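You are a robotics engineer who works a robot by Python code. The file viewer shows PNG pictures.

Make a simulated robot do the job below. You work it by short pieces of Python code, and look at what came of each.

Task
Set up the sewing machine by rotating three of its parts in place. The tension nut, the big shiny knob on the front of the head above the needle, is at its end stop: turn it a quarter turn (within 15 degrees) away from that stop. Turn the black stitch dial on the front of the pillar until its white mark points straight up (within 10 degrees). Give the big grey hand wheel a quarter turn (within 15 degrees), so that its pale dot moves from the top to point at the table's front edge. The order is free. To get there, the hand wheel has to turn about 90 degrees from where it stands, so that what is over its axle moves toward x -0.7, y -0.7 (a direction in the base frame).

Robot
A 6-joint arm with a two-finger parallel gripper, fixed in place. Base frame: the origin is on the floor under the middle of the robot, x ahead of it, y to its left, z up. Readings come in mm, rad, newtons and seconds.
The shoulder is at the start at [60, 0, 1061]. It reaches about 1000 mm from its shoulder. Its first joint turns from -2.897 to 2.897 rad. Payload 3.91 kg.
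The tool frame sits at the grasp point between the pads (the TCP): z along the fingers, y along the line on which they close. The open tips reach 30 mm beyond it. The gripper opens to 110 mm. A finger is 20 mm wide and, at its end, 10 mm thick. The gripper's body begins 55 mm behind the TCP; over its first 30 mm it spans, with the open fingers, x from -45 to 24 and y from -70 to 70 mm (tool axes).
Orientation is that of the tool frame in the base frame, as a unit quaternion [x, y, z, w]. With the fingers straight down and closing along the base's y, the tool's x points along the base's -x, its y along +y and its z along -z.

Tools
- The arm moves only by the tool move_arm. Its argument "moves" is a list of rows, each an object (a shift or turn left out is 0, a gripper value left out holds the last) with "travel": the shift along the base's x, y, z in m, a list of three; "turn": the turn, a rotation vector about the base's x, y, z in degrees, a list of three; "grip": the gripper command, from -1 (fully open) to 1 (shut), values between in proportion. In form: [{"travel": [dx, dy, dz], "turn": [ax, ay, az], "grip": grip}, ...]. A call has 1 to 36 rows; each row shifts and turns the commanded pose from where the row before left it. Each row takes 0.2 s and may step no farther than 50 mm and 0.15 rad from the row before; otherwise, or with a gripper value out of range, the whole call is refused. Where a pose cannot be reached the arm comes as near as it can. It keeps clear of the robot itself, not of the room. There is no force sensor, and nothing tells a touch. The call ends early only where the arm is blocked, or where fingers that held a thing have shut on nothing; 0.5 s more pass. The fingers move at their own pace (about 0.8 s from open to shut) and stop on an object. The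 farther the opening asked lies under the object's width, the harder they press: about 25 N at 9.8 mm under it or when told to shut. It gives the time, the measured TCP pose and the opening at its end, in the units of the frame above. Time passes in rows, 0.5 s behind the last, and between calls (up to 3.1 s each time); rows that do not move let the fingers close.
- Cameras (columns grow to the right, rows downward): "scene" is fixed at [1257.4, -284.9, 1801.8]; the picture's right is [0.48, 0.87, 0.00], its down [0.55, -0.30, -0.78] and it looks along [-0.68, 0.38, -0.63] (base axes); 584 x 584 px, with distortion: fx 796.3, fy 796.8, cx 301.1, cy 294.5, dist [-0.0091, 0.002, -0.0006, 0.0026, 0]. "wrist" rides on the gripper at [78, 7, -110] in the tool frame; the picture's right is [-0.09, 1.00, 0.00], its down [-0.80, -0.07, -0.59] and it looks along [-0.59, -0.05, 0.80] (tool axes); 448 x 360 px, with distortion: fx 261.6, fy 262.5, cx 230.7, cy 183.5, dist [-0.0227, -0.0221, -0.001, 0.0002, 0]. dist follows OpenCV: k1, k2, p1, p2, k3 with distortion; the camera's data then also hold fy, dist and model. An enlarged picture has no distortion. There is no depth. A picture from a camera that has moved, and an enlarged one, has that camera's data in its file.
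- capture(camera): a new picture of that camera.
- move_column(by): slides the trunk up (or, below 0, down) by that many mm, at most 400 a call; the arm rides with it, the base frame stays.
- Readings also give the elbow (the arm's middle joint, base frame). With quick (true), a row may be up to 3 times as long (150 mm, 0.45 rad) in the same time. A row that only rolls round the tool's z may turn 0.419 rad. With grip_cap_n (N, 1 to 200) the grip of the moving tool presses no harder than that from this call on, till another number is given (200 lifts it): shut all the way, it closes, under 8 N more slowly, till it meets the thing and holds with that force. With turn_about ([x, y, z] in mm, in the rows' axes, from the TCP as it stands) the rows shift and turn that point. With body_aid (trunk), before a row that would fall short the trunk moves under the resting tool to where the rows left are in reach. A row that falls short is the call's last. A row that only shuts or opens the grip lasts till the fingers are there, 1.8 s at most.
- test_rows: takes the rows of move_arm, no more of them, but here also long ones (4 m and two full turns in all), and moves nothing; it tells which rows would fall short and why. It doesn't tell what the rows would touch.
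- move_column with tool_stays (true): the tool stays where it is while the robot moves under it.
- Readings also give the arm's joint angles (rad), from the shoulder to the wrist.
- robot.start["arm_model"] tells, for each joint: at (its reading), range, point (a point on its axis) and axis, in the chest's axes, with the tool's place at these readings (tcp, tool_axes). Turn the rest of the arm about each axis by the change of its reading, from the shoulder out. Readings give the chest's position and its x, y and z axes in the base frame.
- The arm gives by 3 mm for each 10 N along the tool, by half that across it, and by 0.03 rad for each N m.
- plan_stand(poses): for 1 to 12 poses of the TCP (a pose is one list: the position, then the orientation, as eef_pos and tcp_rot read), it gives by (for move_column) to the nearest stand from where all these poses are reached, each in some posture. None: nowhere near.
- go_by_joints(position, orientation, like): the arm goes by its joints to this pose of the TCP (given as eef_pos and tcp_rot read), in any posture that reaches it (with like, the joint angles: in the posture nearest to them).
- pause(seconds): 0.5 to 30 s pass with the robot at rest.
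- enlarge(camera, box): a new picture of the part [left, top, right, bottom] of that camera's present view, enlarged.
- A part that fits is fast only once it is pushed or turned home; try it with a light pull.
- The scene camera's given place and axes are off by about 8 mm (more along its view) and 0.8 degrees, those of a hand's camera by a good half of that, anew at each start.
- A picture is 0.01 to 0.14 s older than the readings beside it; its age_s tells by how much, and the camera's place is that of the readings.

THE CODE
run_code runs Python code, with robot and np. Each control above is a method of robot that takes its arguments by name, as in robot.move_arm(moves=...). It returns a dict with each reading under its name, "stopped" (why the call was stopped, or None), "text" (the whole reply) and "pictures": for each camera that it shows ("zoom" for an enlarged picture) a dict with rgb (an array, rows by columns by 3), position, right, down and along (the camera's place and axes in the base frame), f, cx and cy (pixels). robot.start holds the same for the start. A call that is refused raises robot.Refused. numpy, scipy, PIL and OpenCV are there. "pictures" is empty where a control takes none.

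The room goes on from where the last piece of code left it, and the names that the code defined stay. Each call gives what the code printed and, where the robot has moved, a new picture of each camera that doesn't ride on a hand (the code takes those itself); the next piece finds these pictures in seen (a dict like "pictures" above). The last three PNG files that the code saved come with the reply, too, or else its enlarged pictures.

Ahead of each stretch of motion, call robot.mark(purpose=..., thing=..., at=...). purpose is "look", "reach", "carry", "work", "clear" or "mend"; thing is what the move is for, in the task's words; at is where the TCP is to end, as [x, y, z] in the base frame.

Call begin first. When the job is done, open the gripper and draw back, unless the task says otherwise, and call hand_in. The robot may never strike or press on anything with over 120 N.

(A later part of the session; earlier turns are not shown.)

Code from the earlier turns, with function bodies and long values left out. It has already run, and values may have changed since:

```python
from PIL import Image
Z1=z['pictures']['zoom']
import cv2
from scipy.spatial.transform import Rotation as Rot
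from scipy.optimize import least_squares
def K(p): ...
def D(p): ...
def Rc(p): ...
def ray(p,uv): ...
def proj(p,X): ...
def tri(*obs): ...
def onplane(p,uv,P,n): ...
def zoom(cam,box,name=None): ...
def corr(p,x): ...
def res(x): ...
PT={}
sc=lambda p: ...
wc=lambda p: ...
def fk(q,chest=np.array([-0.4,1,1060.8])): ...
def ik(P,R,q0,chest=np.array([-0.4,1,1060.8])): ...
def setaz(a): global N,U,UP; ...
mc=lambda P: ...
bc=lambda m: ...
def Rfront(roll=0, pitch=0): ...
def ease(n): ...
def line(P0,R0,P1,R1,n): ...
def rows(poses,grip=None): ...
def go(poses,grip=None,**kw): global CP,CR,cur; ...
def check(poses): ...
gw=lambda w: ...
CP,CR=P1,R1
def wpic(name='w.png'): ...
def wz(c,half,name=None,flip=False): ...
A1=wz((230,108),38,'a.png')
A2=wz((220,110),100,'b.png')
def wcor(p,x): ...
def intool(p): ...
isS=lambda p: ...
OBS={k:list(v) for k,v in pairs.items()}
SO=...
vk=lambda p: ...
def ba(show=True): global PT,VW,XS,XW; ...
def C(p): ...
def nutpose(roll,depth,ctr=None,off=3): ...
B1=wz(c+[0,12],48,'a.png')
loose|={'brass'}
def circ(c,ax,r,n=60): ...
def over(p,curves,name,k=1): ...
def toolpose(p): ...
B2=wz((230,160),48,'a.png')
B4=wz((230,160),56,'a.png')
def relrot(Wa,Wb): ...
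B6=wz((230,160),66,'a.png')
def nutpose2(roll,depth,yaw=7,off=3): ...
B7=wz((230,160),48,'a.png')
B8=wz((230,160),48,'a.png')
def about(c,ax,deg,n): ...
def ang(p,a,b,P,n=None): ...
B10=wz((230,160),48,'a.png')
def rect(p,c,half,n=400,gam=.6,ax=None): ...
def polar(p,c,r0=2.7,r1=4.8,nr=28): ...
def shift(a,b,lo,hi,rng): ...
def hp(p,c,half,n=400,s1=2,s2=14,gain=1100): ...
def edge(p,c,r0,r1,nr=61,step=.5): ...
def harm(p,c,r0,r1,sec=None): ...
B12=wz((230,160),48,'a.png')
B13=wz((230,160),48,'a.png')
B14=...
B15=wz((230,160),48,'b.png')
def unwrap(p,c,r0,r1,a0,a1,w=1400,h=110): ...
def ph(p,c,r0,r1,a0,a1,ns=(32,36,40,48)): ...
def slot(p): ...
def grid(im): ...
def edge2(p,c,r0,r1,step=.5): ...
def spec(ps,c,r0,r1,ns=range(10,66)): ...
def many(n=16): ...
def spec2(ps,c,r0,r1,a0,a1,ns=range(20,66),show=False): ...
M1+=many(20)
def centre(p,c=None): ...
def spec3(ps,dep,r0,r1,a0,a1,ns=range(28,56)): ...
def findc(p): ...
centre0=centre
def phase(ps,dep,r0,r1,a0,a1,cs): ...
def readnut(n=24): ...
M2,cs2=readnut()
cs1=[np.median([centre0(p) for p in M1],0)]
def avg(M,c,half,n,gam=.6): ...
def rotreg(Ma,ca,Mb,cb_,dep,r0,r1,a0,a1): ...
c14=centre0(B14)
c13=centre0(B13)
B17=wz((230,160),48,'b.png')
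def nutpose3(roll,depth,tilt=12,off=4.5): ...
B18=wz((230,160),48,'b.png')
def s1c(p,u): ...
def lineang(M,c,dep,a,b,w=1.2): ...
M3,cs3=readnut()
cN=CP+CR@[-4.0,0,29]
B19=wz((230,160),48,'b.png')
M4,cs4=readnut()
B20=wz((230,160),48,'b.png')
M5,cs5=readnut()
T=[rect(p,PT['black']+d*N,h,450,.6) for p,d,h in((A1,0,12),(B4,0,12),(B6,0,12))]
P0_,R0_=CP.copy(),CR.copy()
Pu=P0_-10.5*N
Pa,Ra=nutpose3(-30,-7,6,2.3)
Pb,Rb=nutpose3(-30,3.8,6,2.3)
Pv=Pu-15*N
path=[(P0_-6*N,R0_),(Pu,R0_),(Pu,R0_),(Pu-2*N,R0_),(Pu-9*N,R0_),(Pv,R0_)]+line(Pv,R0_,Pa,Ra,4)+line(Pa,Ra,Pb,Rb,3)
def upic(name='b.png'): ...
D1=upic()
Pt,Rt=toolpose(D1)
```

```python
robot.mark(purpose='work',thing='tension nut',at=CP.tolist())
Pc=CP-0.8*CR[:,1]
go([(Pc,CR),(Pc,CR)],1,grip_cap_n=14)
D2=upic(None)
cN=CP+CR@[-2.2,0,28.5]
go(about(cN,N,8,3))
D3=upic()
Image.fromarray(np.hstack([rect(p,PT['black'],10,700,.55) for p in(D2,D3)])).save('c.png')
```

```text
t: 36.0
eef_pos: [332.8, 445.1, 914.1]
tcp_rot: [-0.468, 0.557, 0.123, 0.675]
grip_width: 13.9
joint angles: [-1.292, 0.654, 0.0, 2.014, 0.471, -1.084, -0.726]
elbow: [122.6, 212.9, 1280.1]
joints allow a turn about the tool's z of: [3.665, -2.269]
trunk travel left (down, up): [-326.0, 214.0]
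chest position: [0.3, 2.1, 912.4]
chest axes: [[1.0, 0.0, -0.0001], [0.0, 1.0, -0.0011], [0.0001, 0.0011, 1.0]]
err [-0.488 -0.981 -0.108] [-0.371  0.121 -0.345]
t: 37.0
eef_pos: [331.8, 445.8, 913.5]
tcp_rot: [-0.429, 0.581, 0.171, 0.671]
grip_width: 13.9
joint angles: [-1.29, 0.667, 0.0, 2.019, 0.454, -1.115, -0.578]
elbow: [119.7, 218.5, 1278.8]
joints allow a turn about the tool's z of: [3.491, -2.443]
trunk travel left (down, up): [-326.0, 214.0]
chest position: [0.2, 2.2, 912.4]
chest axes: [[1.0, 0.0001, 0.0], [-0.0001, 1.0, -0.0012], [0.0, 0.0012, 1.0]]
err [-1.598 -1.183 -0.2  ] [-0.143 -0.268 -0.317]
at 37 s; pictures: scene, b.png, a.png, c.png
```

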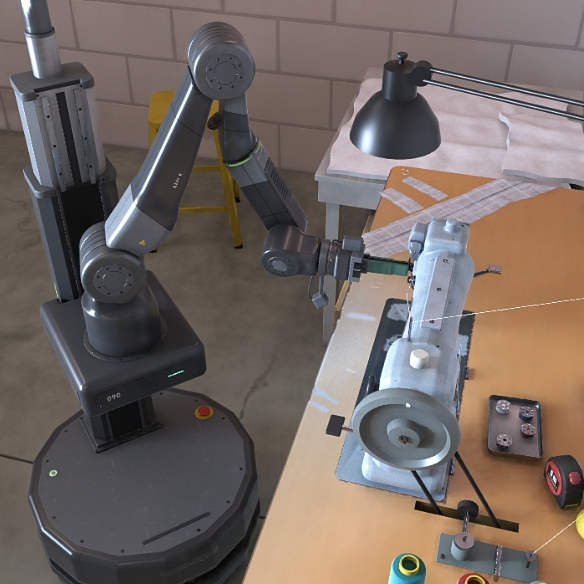

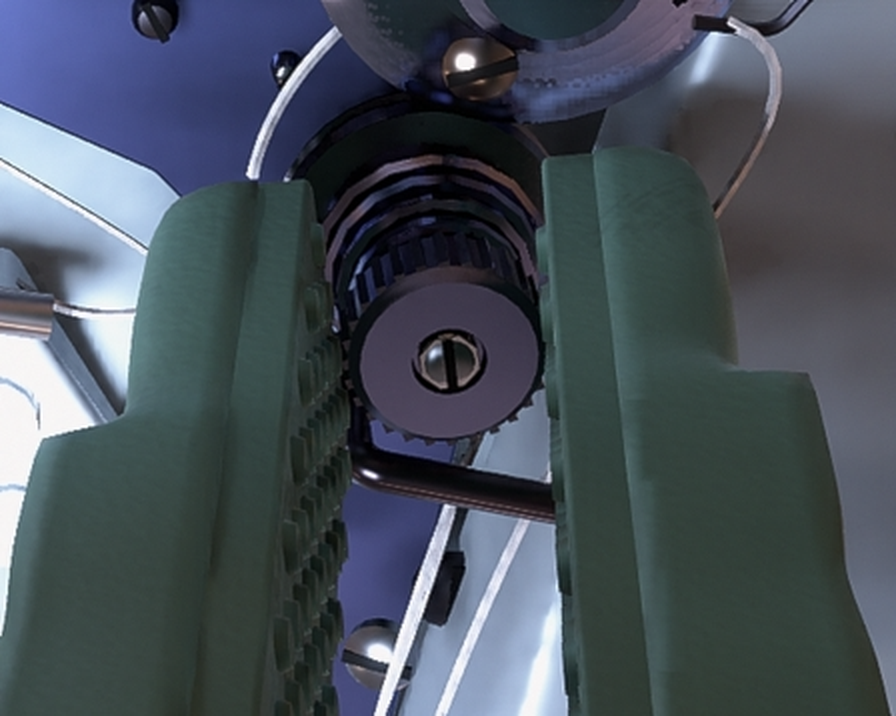

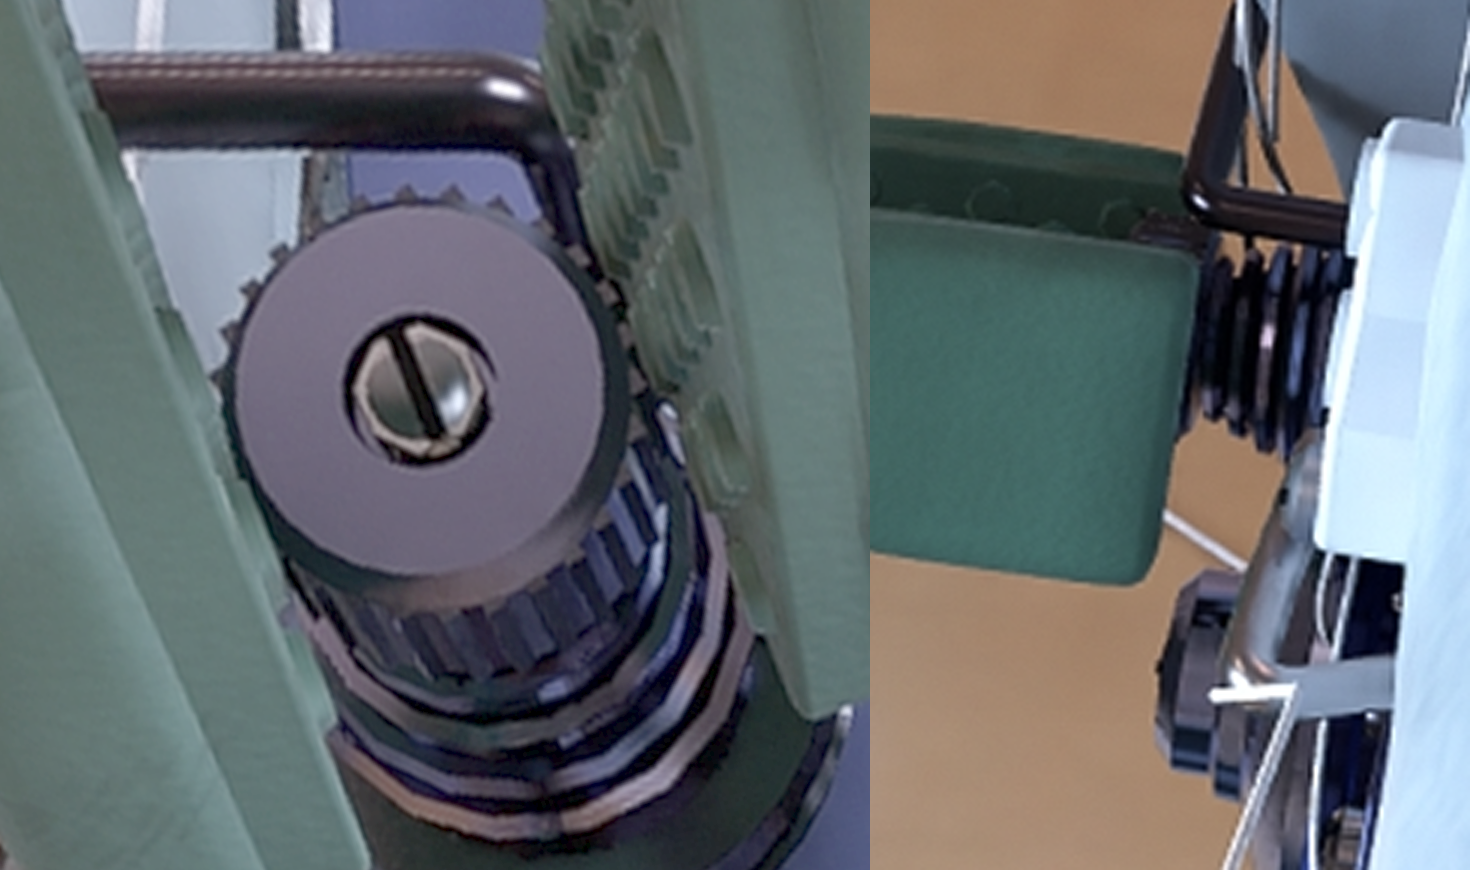

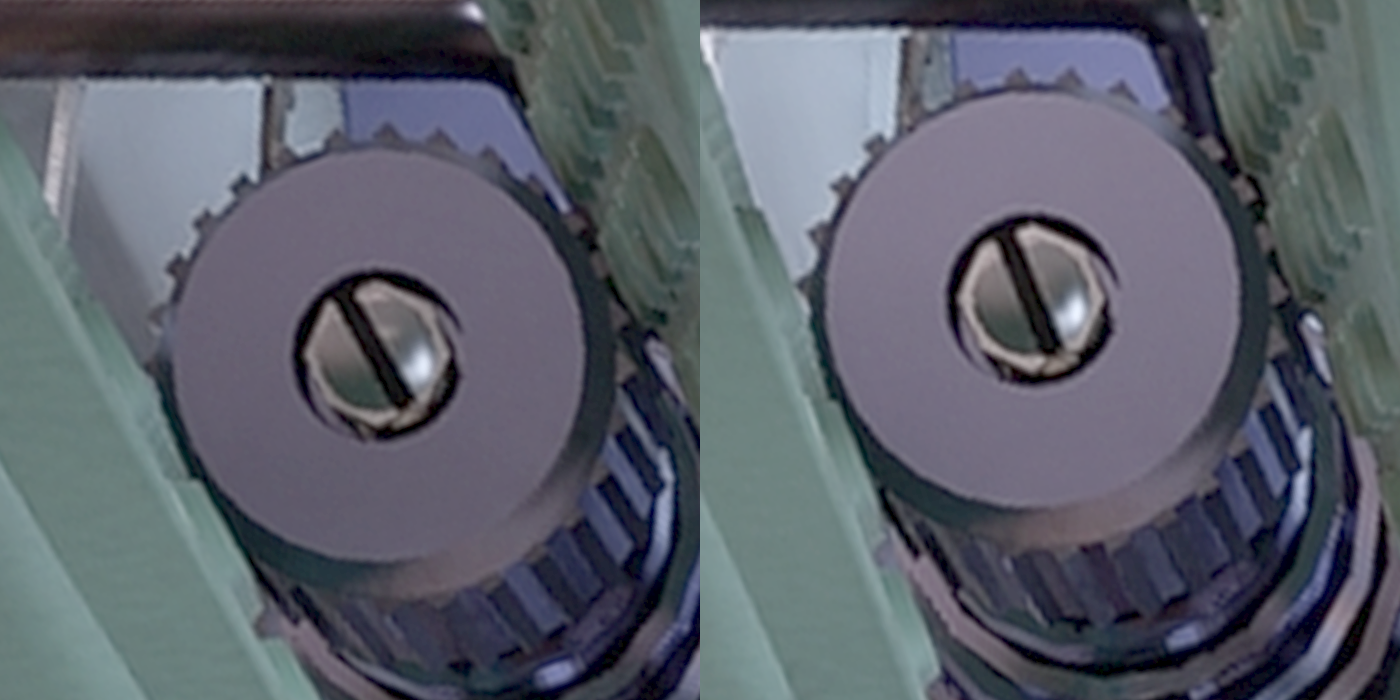

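```python
path=about(cN,N,82,13)
print(robot.test_rows(moves=rows(path))['text'])
robot.mark(purpose='work',thing='tension nut',at=path[-1][0].tolist())
go(path)
D4=upic()
Image.fromarray(np.hstack([rect(p,PT['black'],10,700,.55) for p in(D1,D4)])).save('c.png')
```

```text
every row is in reach
t: 40.0
eef_pos: [328.9, 449.1, 911.4]
tcp_rot: [0.066, 0.673, 0.597, 0.431]
grip_width: 13.9
joint angles: [-1.321, 0.757, 0.0, 2.002, 0.489, -1.318, 0.871]
elbow: [122.2, 251.0, 1257.1]
joints allow a turn about the tool's z of: [2.094, -3.84]
trunk travel left (down, up): [-326.0, 214.0]
chest position: [-0.2, 2.6, 912.4]
chest axes: [[1.0, 0.0002, 0.0004], [-0.0002, 1.0, -0.0016], [-0.0004, 0.0016, 1.0]]
err [-1.977 -0.862  0.456] [-0.317 -0.106  0.056]
at 40 s; pictures: scene, b.png, a.png, c.png
```

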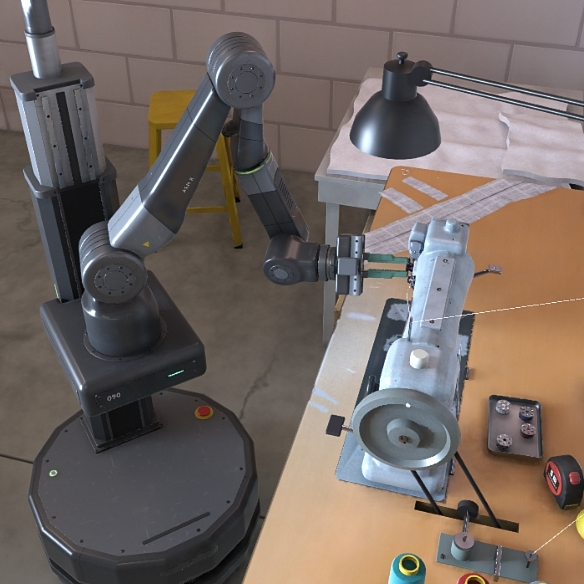

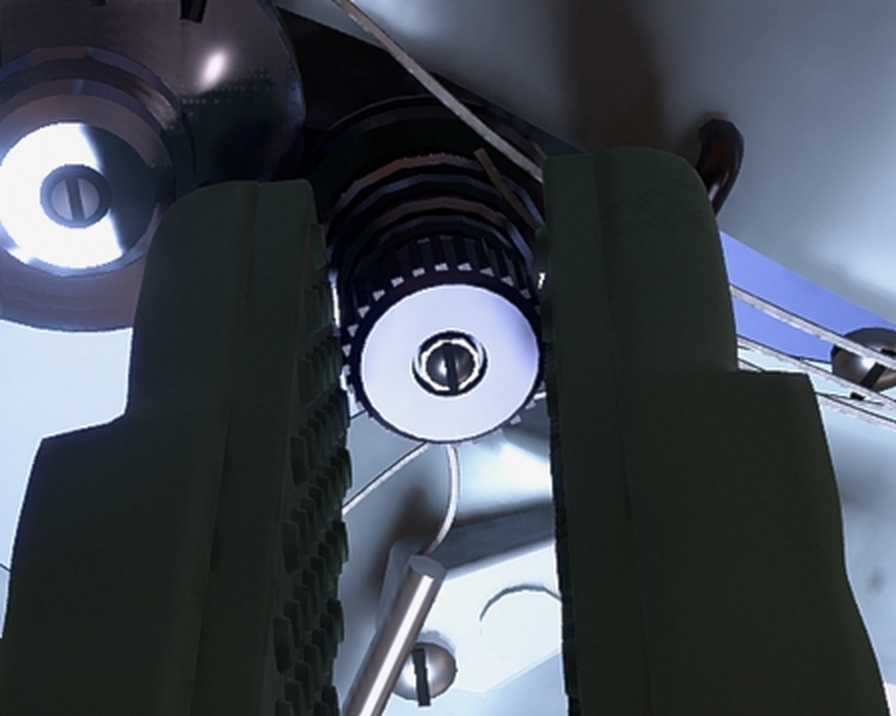

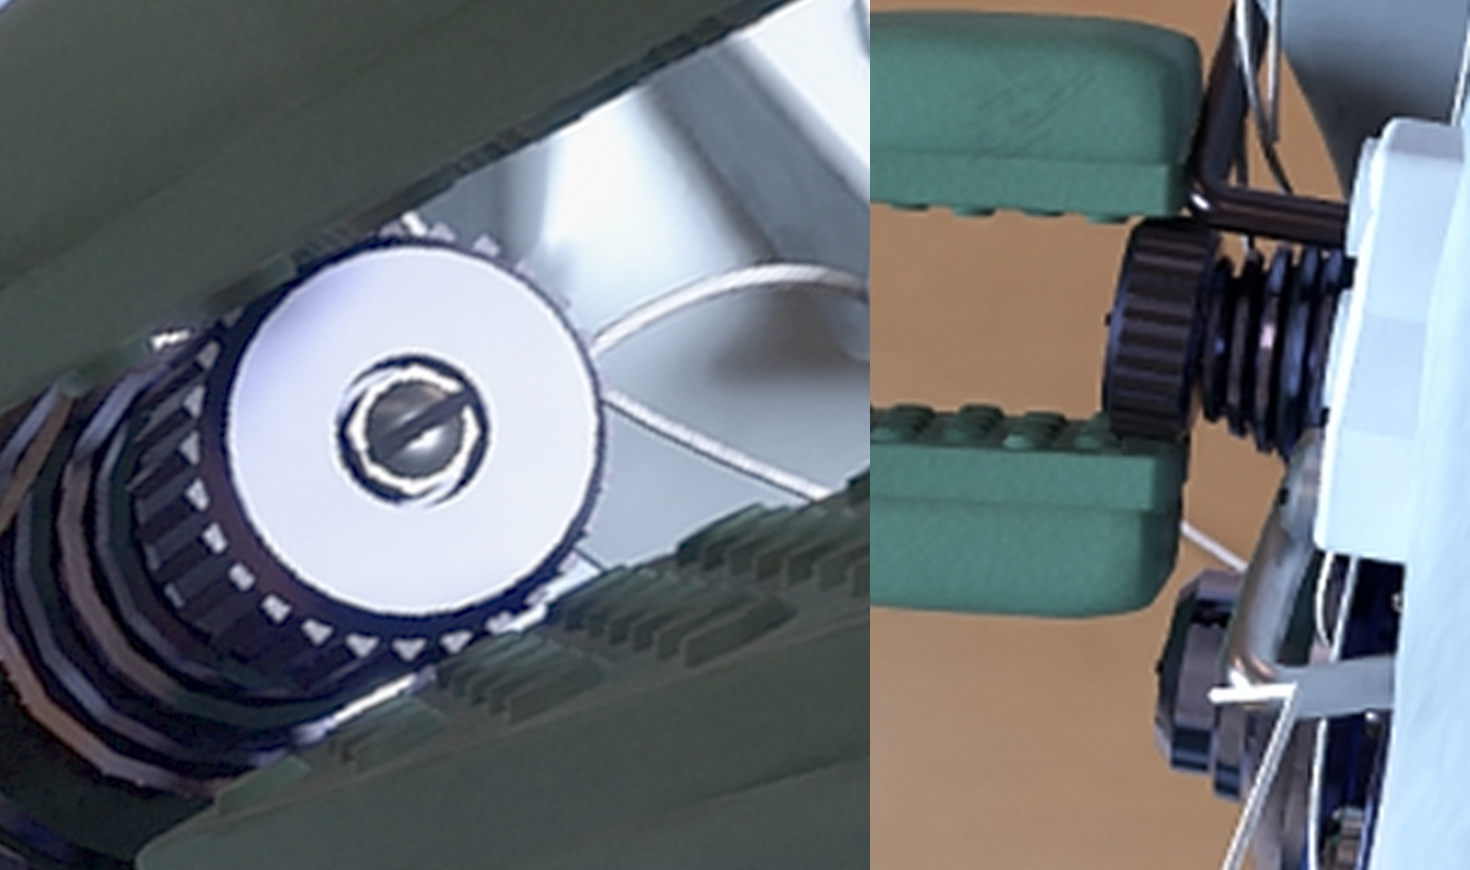

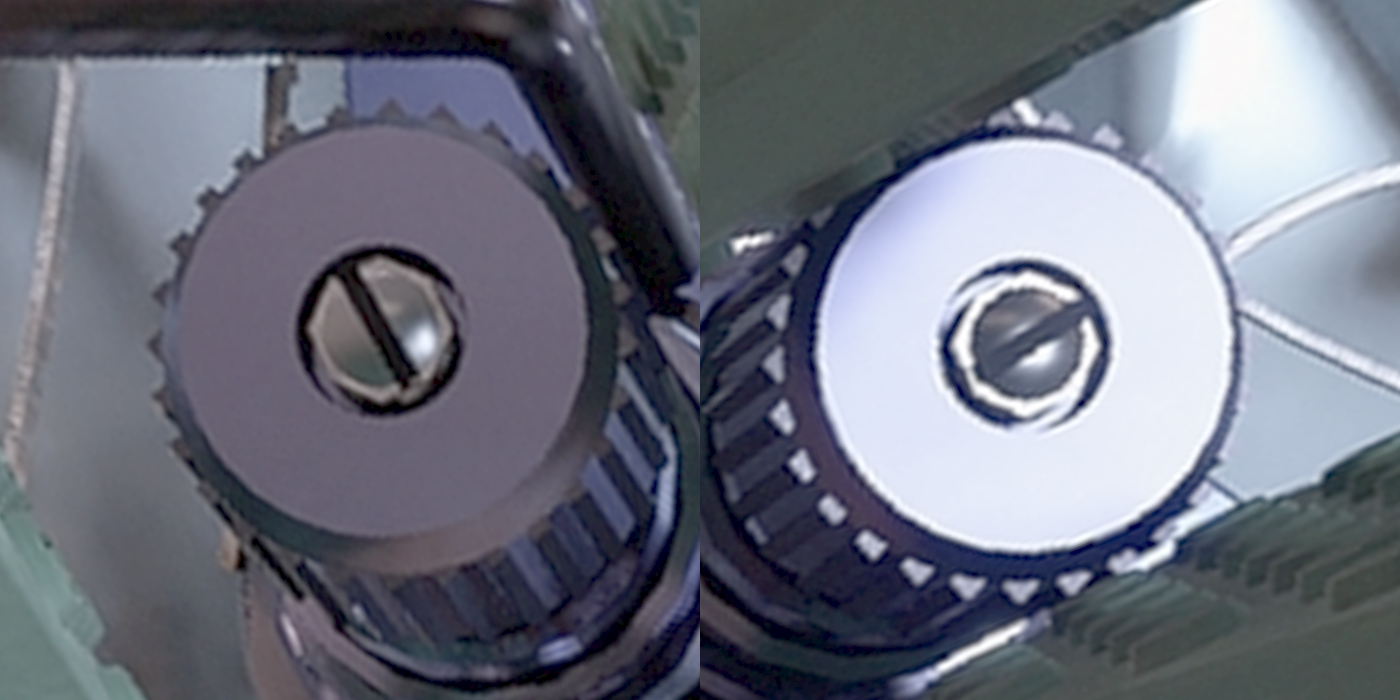

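```python
def bez(ctrl,R1,n,r0=0.,r1=1.):
    pts=np.array([CP]+list(ctrl));tt=np.linspace(0,1,400)
    from math import comb
    k=len(pts)-1;cv=sum(comb(k,i)*np.outer((1-tt)**(k-i)*tt**i,pts[i]) for i in range(k+1))
    sl=np.r_[0,np.cumsum(np.linalg.norm(np.diff(cv,axis=0),axis=1))];sl/=sl[-1]
    rv=Rot.from_matrix(R1@CR.T).as_rotvec()
    return [(np.array([np.interp(t,sl,cv[:,j]) for j in range(3)]),Rot.from_rotvec(rv*np.clip((t-r0)/(r1-r0),0,1)).as_matrix()@CR) for t in ease(n)]
robot.mark(purpose='clear',thing='tension nut',at=CP.tolist())
go([(CP,CR)],gw(22))
D5=upic(None);Image.fromarray(np.hstack([rect(p,PT['black'],5,500,.55) for p in(D1,D5)])).save('c.png')
P8=bc([115,445,920]);R8=Rfront(0,15)
path=bez([CP-100*N,bc([-30,445,920]),P8],R8,13,.1)
print(robot.test_rows(moves=rows(path))['text'])
robot.mark(purpose='reach',thing='stitch dial',at=P8.tolist())
go(path,[gw(22)]*2+[gw(60)]*11)
V1=wpic('w.png')
```

```text
t: 41.1
eef_pos: [328.4, 448.7, 911.8]
tcp_rot: [0.069, 0.67, 0.601, 0.43]
grip_width: 21.2
joint angles: [-1.321, 0.763, 0.0, 2.002, 0.487, -1.33, 0.88]
elbow: [122.8, 253.1, 1257.5]
joints allow a turn about the tool's z of: [2.094, -3.84]
trunk travel left (down, up): [-326.0, 214.0]
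chest position: [-0.3, 2.1, 912.4]
chest axes: [[1.0, -0.0002, 0.0006], [0.0002, 1.0, -0.0011], [-0.0006, 0.0011, 1.0]]
err [-2.054 -1.497  0.856] [0.089 0.437 0.069]
every row is in reach
t: 44.2
eef_pos: [396.1, 236.8, 922.0]
tcp_rot: [-0.307, 0.733, 0.235, 0.559]
grip_width: 59.8
joint angles: [-0.752, 0.4, 0.0, 2.37, -0.049, -0.934, 0.021]
elbow: [149.0, 84.4, 1328.4]
joints allow a turn about the tool's z of: [2.967, -2.967]
trunk travel left (down, up): [-326.0, 214.0]
chest position: [0.4, 0.3, 911.2]
chest axes: [[1.0, 0.0, -0.0002], [0.0, 1.0, -0.0006], [0.0002, 0.0006, 1.0]]
err [1.543 1.528 2.   ] [-0.309  0.074  0.007]
at 44 s; pictures: scene, a.png, c.png, w.png
```

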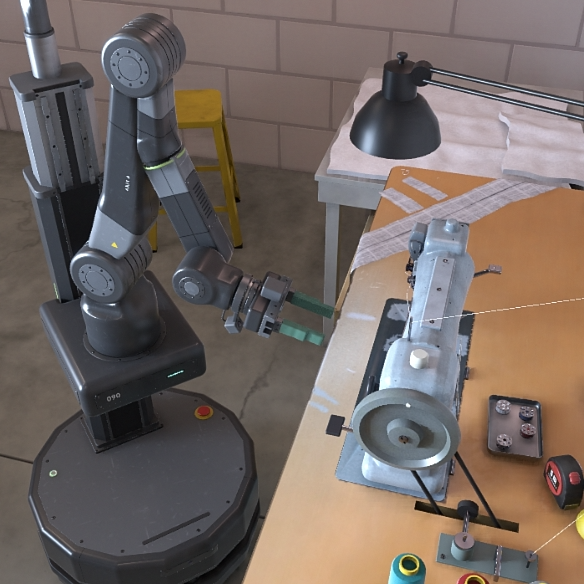

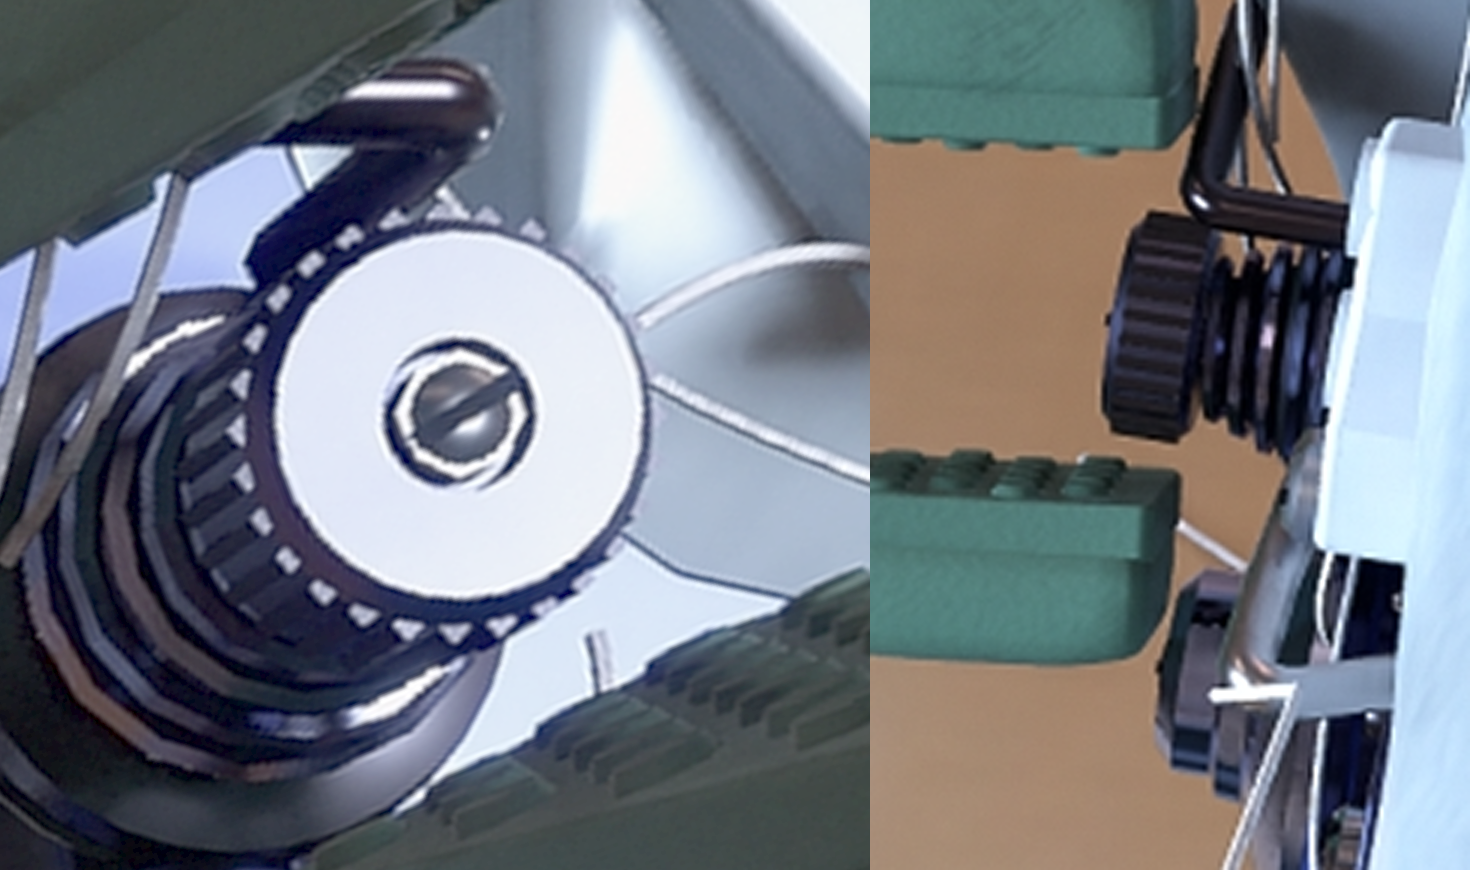

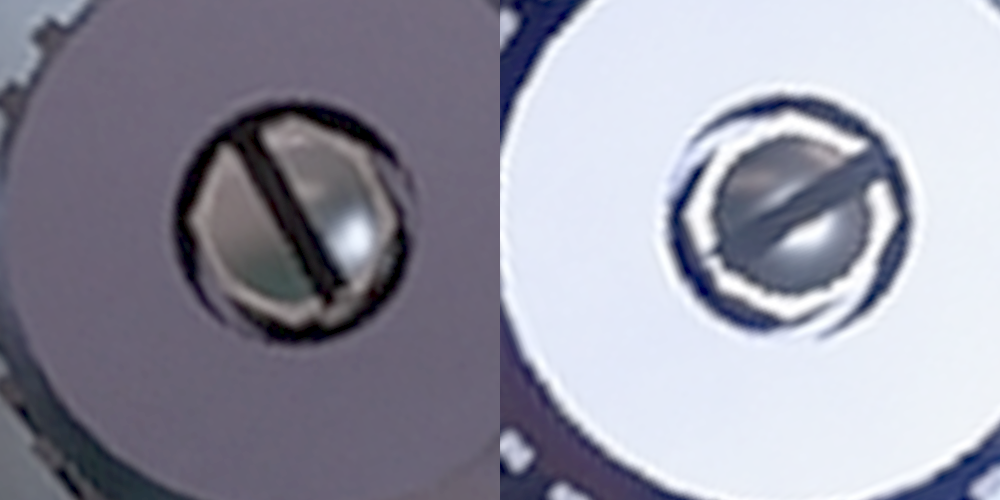

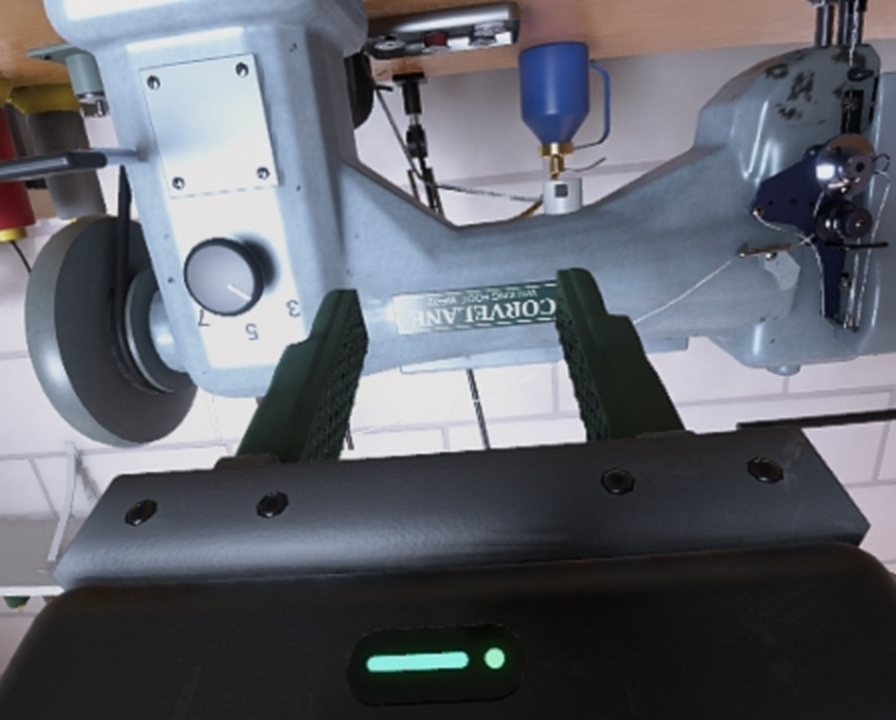

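```python
E1=wz((113,140),38,'a.png')
E2=wz((78,160),78,'b.png')
Z16=zoom('scene',[350,360,410,420],'c.png')
E3=wz((410,97),38)
E4=wz((75,75),75)
print(proj(C(E3),[PT['low'],PT['black']]))
```

```text
[[690.967 201.119]
 [684.871 514.41 ]]
at 44 s; pictures: a.png, b.png, c.png
```

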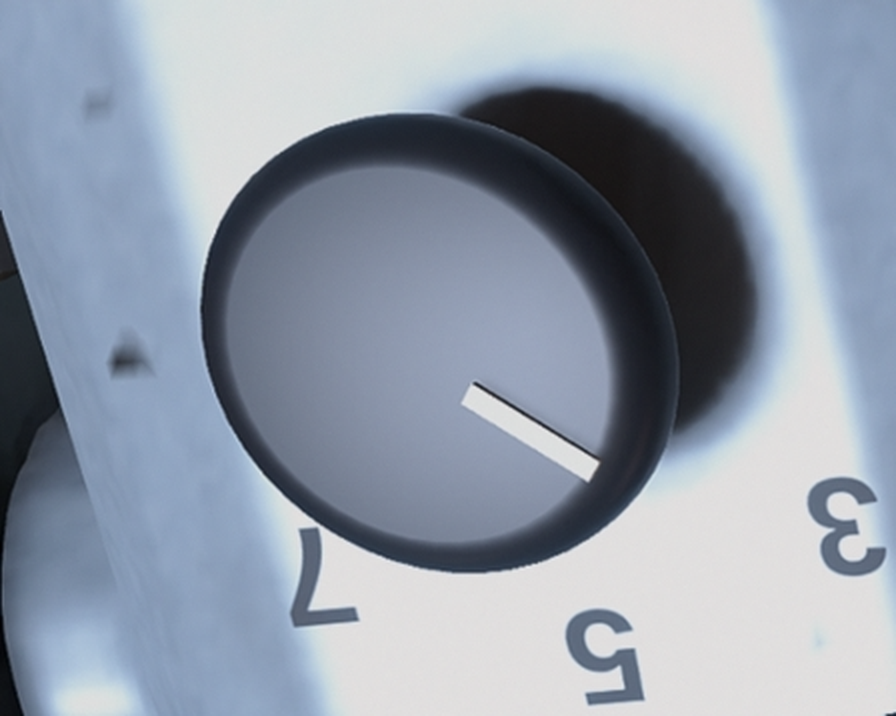

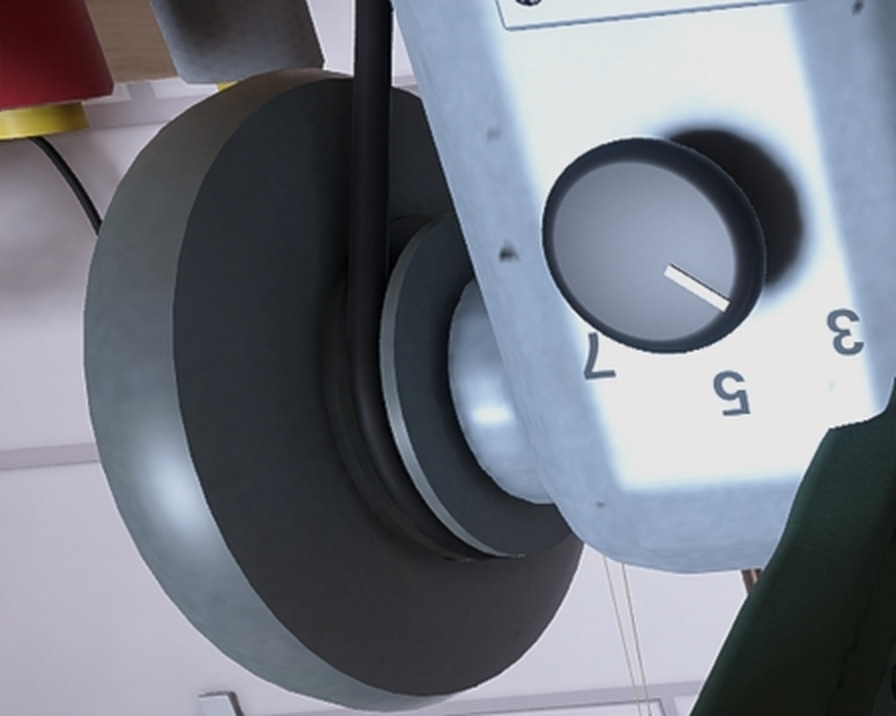

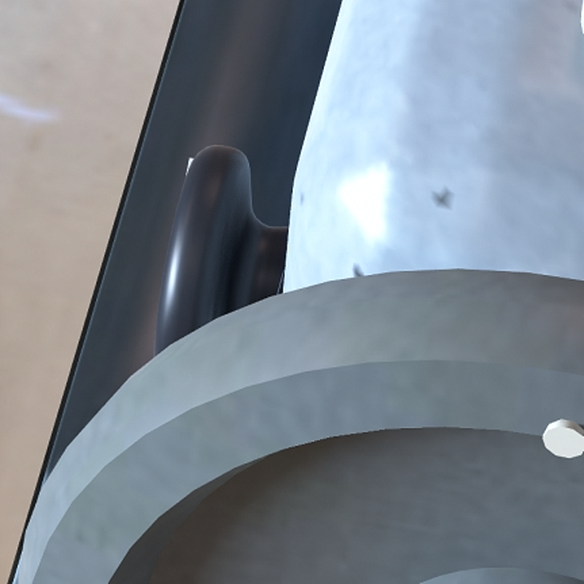

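```python
X,e=tri((C(E1),(596,472)),(C(Z16),(189,158)));print('mark end',mc(X),e)
def fitc(p,pts,P,n):
    Q=np.array([onplane(C(p),u,P,n) for u in pts]);a=np.cross(n,UP);x=Q@a;y=Q[:,2]
    so=np.linalg.lstsq(np.c_[2*x,2*y,np.ones(len(x))],x*x+y*y,rcond=None)[0];r=np.sqrt(so[2]+so[0]**2+so[1]**2)
    return a*so[0]+UP*so[1]+n*(P@n),r,np.hypot(x-so[0],y-so[1])-r
c,r,e=fitc(E1,[(226,320),(280,205),(390,165),(520,210),(611,380),(560,505),(450,543),(320,500),(250,415)],X+.5*N,N);print('face',mc(c),r,e)
DC=c
c,r,e=fitc(E1,[(201,320),(260,172),(410,113),(560,163),(679,380),(620,510),(470,573),(320,527),(235,435)],X+6*N,N);print('rim',mc(c),r,e)
print('mark',ang(E1,(467,393),(596,472),X))
print('back',mc(onplane(C(Z16),(248,170),X,U)),mc(onplane(C(Z16),(288,228),DC,U)))
print('paddle',[ (mc(a),b) for a,b in [tri((C(V1),(38,77)),(C(Z1),(67,274))),tri((C(V1),(52,77)),(C(Z1),(113,283)))]])
# wheel: outer face edge in the scene, inner face edge in the wrist picture
outer=[(Z1,u) for u in[(140,300),(160,255),(220,222),(280,217),(350,227),(420,262),(470,325),(478,370),(455,420),(400,449),(340,454),(270,441),(200,404),(152,350)]]
inner=[(E2,u) for u in[(173,320),(185,215),(230,125),(300,82),(345,77),(182,430),(215,540),(280,645),(345,688),(410,696),(490,675),(555,610),(580,550)]]
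def fw(x):
    r=[]
    for L,uu in((outer,x[0]),(inner,x[1])):
        for p,u in L:
            q=mc(onplane(C(p),u,uu*U,U));r.append(np.hypot(q[1]-x[2],q[2]-x[3])-x[4])
    return r
so=least_squares(fw,[360,335,640,950,75]);print('wheel',so.x,np.round(so.fun,1));WH=so.x
cs=[circ(bc([WH[0],WH[2],WH[3]]),U,WH[4],120),circ(bc([WH[1],WH[2],WH[3]]),U,WH[4],120)]
over(Z1,cs,'a.png',2);over(E2,cs,'b.png');Image.fromarray(np.hstack([E3['rgb'],E4['rgb']])).save('c.png')
```

```text
mark end [224.159 568.317 923.232] [0.2, 0.2]
face [236.894 568.817 912.413] 16.23707916876886 [ 0.069 -0.178 -0.026  0.159 -0.024 -0.031 -0.117  0.148 -0.002]
rim [237.852 574.317 912.707] 20.332128535769918 [ 0.11  -0.506 -0.189  0.324  0.478 -0.557 -0.342  0.299  0.352]
mark -50.28270410683104
back [224.159 577.868 922.883] [236.894 586.609 924.707]
paddle [(array([253.95 , 516.372, 852.496]), [1.0, 1.0]), (array([256.123, 538.758, 852.941]), [0.8, 0.8])]
wheel [352.254 336.667 641.89  952.602  73.562] [ 0.3  1.1  0.8 -0.4  0.3 -0.2 -1.6 -0.9  1.1  1.6  0.6 -0.3 -1.6 -1.1
 -1.7 -0.4  0.7  0.6  0.5 -1.4  0.   2.2  1.7 -0.5 -1.  -0.2 -0.1]
at 44 s; pictures: a.png, b.png, c.png
```

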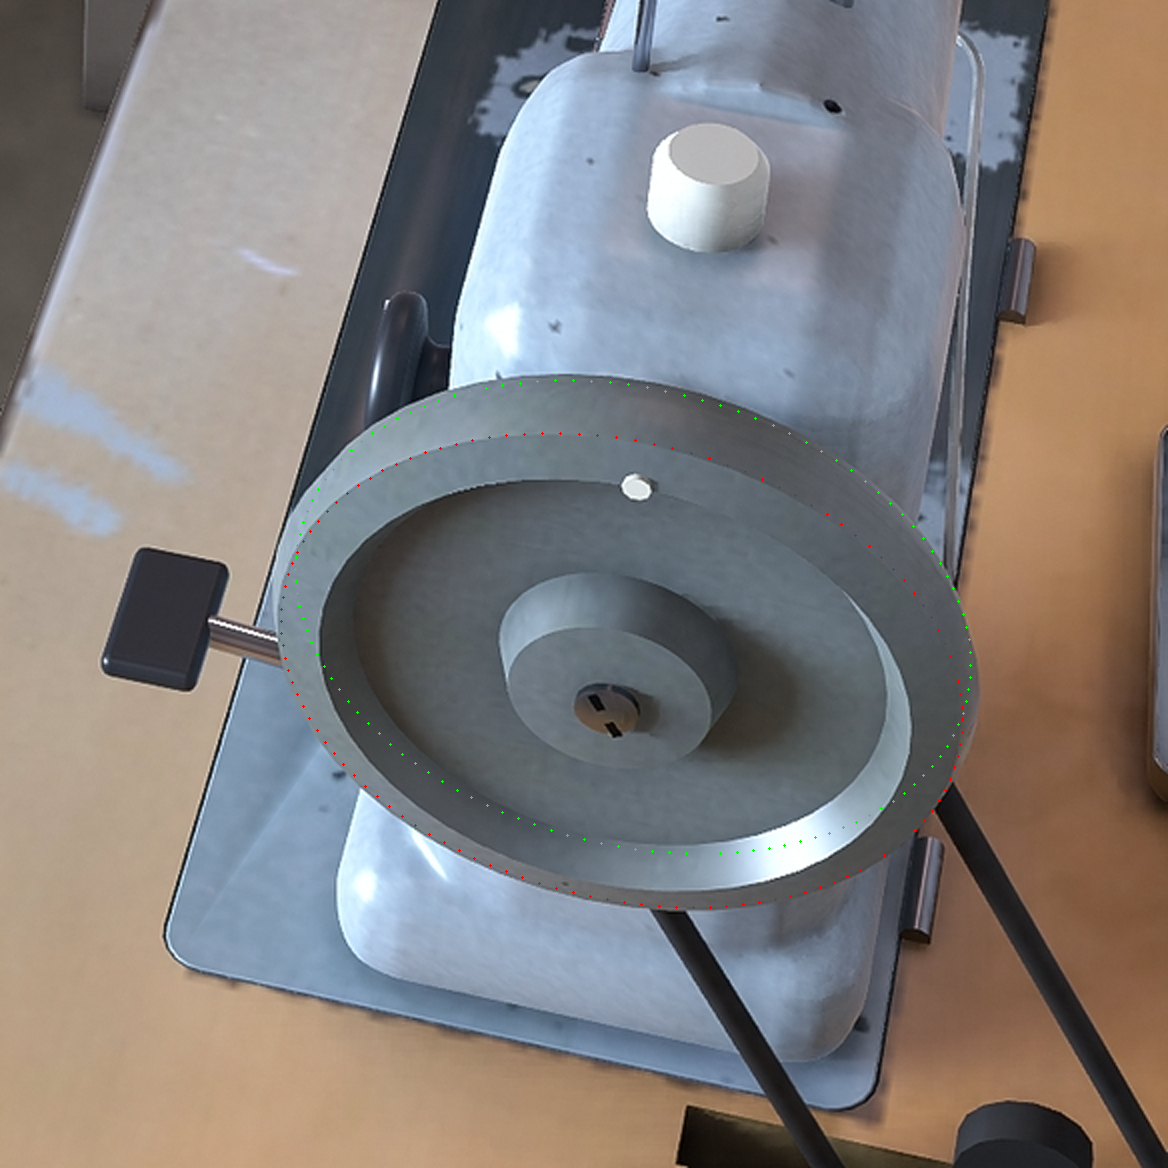

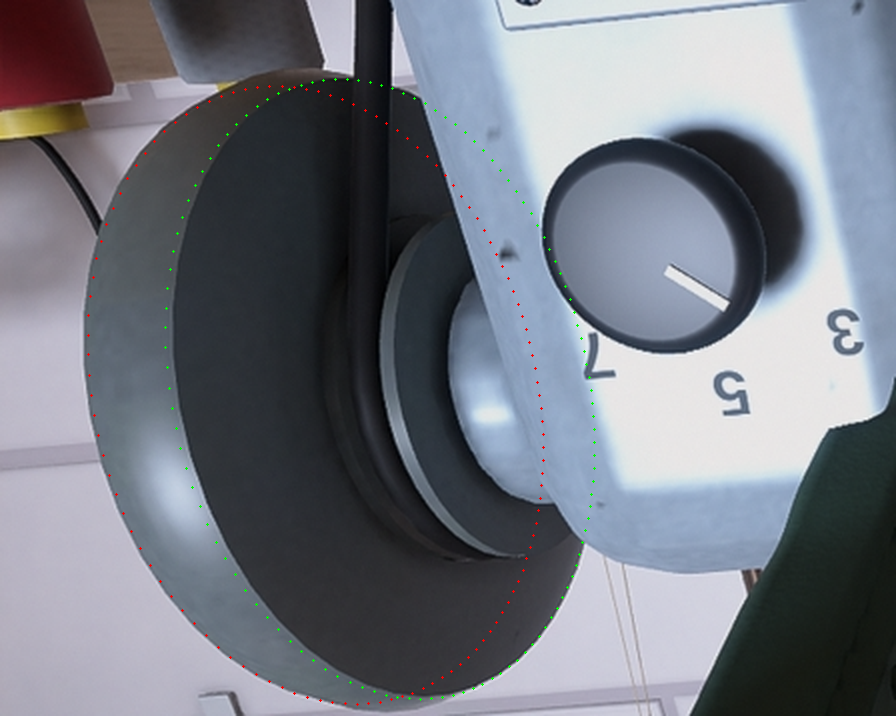

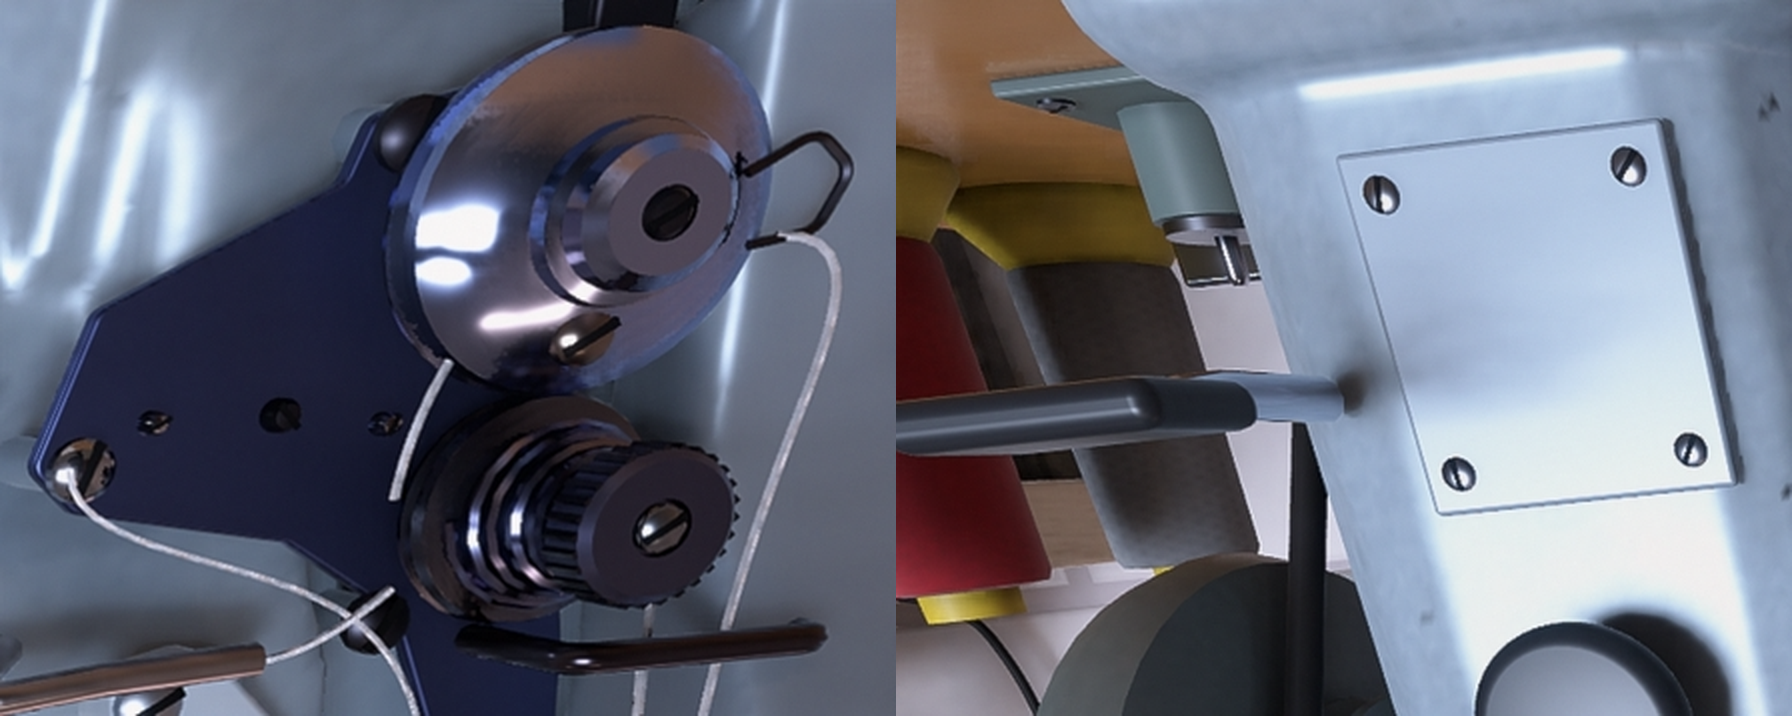

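```python
OBS['nut'].append((E3,(669,212)));OBS['black'].append((E3,(663,527)));OBS['s1'].append((E3,(281,414)));OBS['s2'].append((E3,(154,422)))
OBS['mk']=[(E1,(596,472)),(Z16,(189,158))]
ba(False);X=PT['mk']
DC,r,e=fitc(E1,[(226,320),(280,205),(390,165),(520,210),(611,380),(560,505),(450,543),(320,500),(250,415)],X+.5*N,N);print(mc(DC),mc(PT['black']))
NC=DC.copy()
P9,R9=nutpose3(-25,-20,0,0)
path=bez([P9-65*N,P9],R9,9,0,.9);print(robot.test_rows(moves=rows(path))['text'])
robot.mark(purpose='reach',thing='stitch dial',at=P9.tolist())
go(path,gw(54))
V2=wpic('w.png');c=proj(C(V2),DC)[0]
E5=wz(c,56,'a.png');print(proj(C(E5),[DC,X]))
Z17=zoom('scene',[320,350,410,440],'c.png')
```

```text
cost 79.61754750681645 136 S [ 0.206 -0.899 -0.491  5.474  2.566  7.444] W [ 0.015  0.14   0.663 -0.212 -1.469 -2.904] [ 9.563 30.029]
[236.205 569.21  912.147] [-78.619 577.95  914.84 ]
every row is in reach
t: 46.5
eef_pos: [532.9, 204.5, 911.7]
tcp_rot: [-0.408, 0.579, 0.125, 0.695]
grip_width: 53.9
joint angles: [-0.351, 0.73, 0.0, 2.133, -0.457, -1.318, -0.316]
elbow: [294.1, 84.4, 1264.4]
joints allow a turn about the tool's z of: [3.316, -2.618]
trunk travel left (down, up): [-326.0, 214.0]
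chest position: [1.1, 0.7, 910.8]
chest axes: [[1.0, 0.0, -0.0009], [0.0, 1.0, -0.0005], [0.0009, 0.0005, 1.0]]
err [ 0.55   0.164 -0.447] [-0.175  0.025 -0.133]
[[447.774 358.434]
 [543.167 510.649]]
at 47 s; pictures: scene, w.png, a.png, c.png
```

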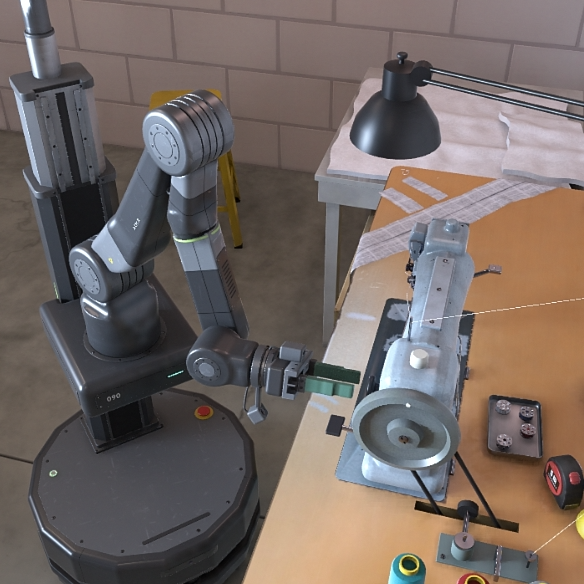

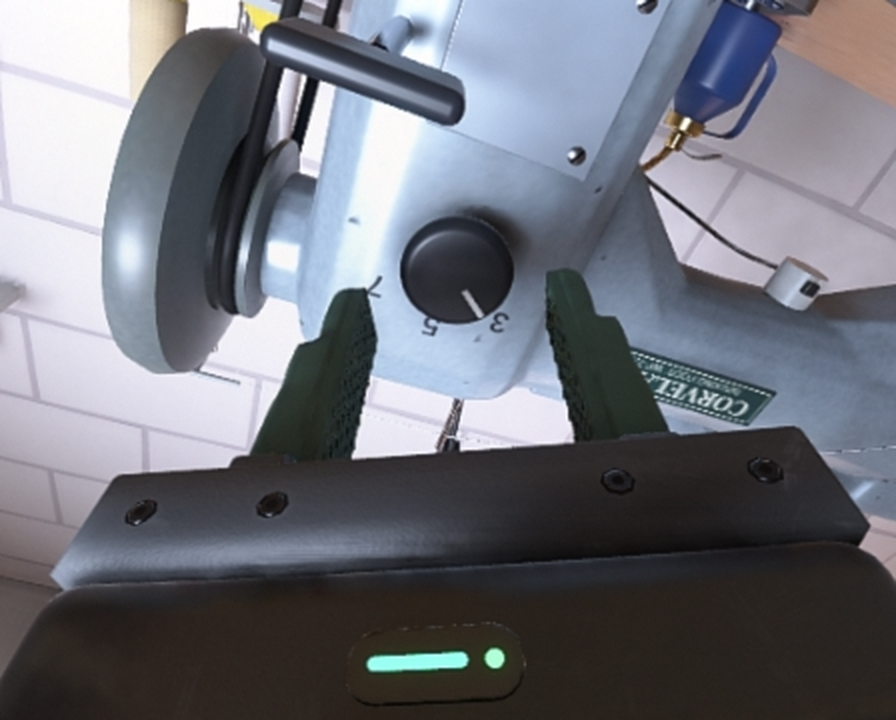

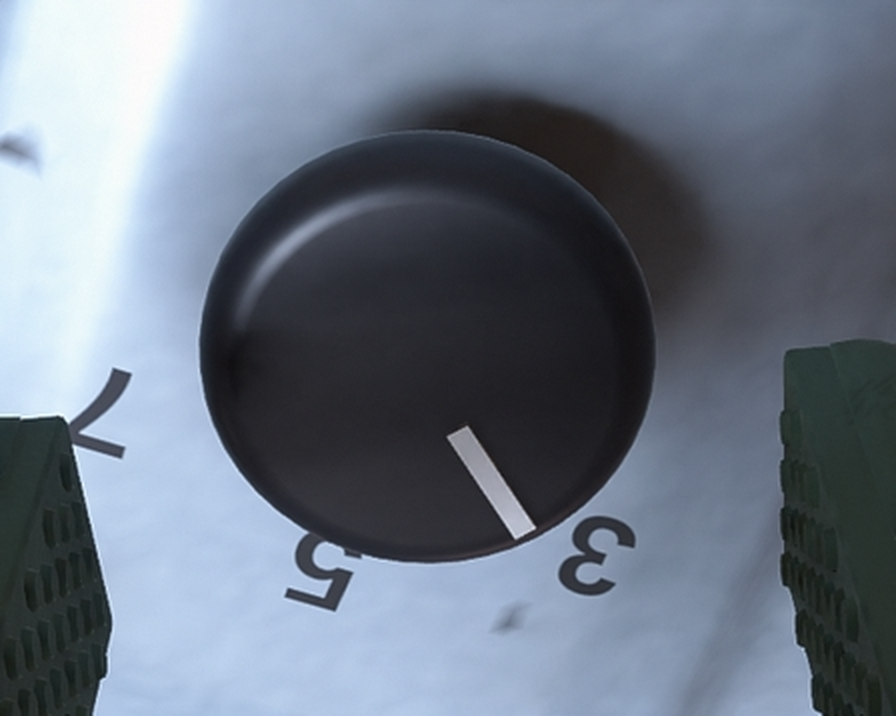

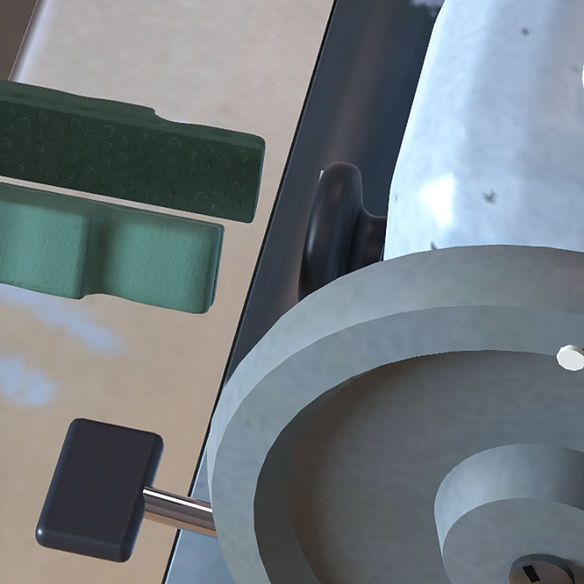

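```python
E6=wz((112,100),112,'b.png')
OBS['mk'].append((E5,(525,534)));OBS['mk0']=[(E1,(467,393)),(E5,(457,431))]
OBS['n7']=[(E1,(356,614)),(E5,(123,453))];OBS['spot']=[(E1,(127,358)),(E5,(15,148))];OBS['ps']=[(V2,(287.7,77.3)),(E4,(795,449))];loose|={'spot','ps'}
SO+=[(Z17,(265,138),V2['P'],V2['R'],-1,27),(Z17,(252,222),V2['P'],V2['R'],1,27),(Z17,(224,224),V2['P'],V2['R'],-1,-27)]
ba(False);X=PT['mk']
for k in('mk','mk0','n7','spot','ps'):print(k,mc(PT[k]))
c,r,e=fitc(E1,[(226,320),(280,205),(390,165),(520,210),(611,380),(560,505),(450,543),(320,500),(250,415)],X+.5*N,N);print(mc(c),r)
c2,r,e=fitc(E5,[(199,350),(265,195),(430,130),(590,192),(655,345),(590,500),(425,562),(265,500)],X+4.5*N,N);print(mc(c2),r,e)
DC=(c+c2-4*N)/2
Pt,Rt=toolpose(V2);print('dial in tool',Rt.T@(DC-Pt),'bias',mc(Pt-CP),'mark',ang(E5,(457,431),(525,534),X))
```

```text
cost 98.6322011271873 148 S [ 0.312 -0.864 -0.772  3.636 -4.845  6.658] W [-0.     0.114  0.611 -0.12  -1.455 -3.322] [ 9.611 29.969]
mk [224.08  567.203 923.435]
mk0 [233.188 567.14  915.832]
n7 [259.085 587.428 939.034]
spot [275.772 590.827 913.888]
ps [211.717 587.362 866.133]
[236.659 567.703 912.541] 16.237626843265108
[237.018 571.703 912.721] 19.96973036408907 [-0.36  -0.048  0.323  0.148 -0.466  0.041  0.265  0.083]
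dial in tool [ 0.938 -0.21  47.204] bias [0.019 1.293 1.433] mark -50.143748463266384
at 47 s; pictures: b.png
```

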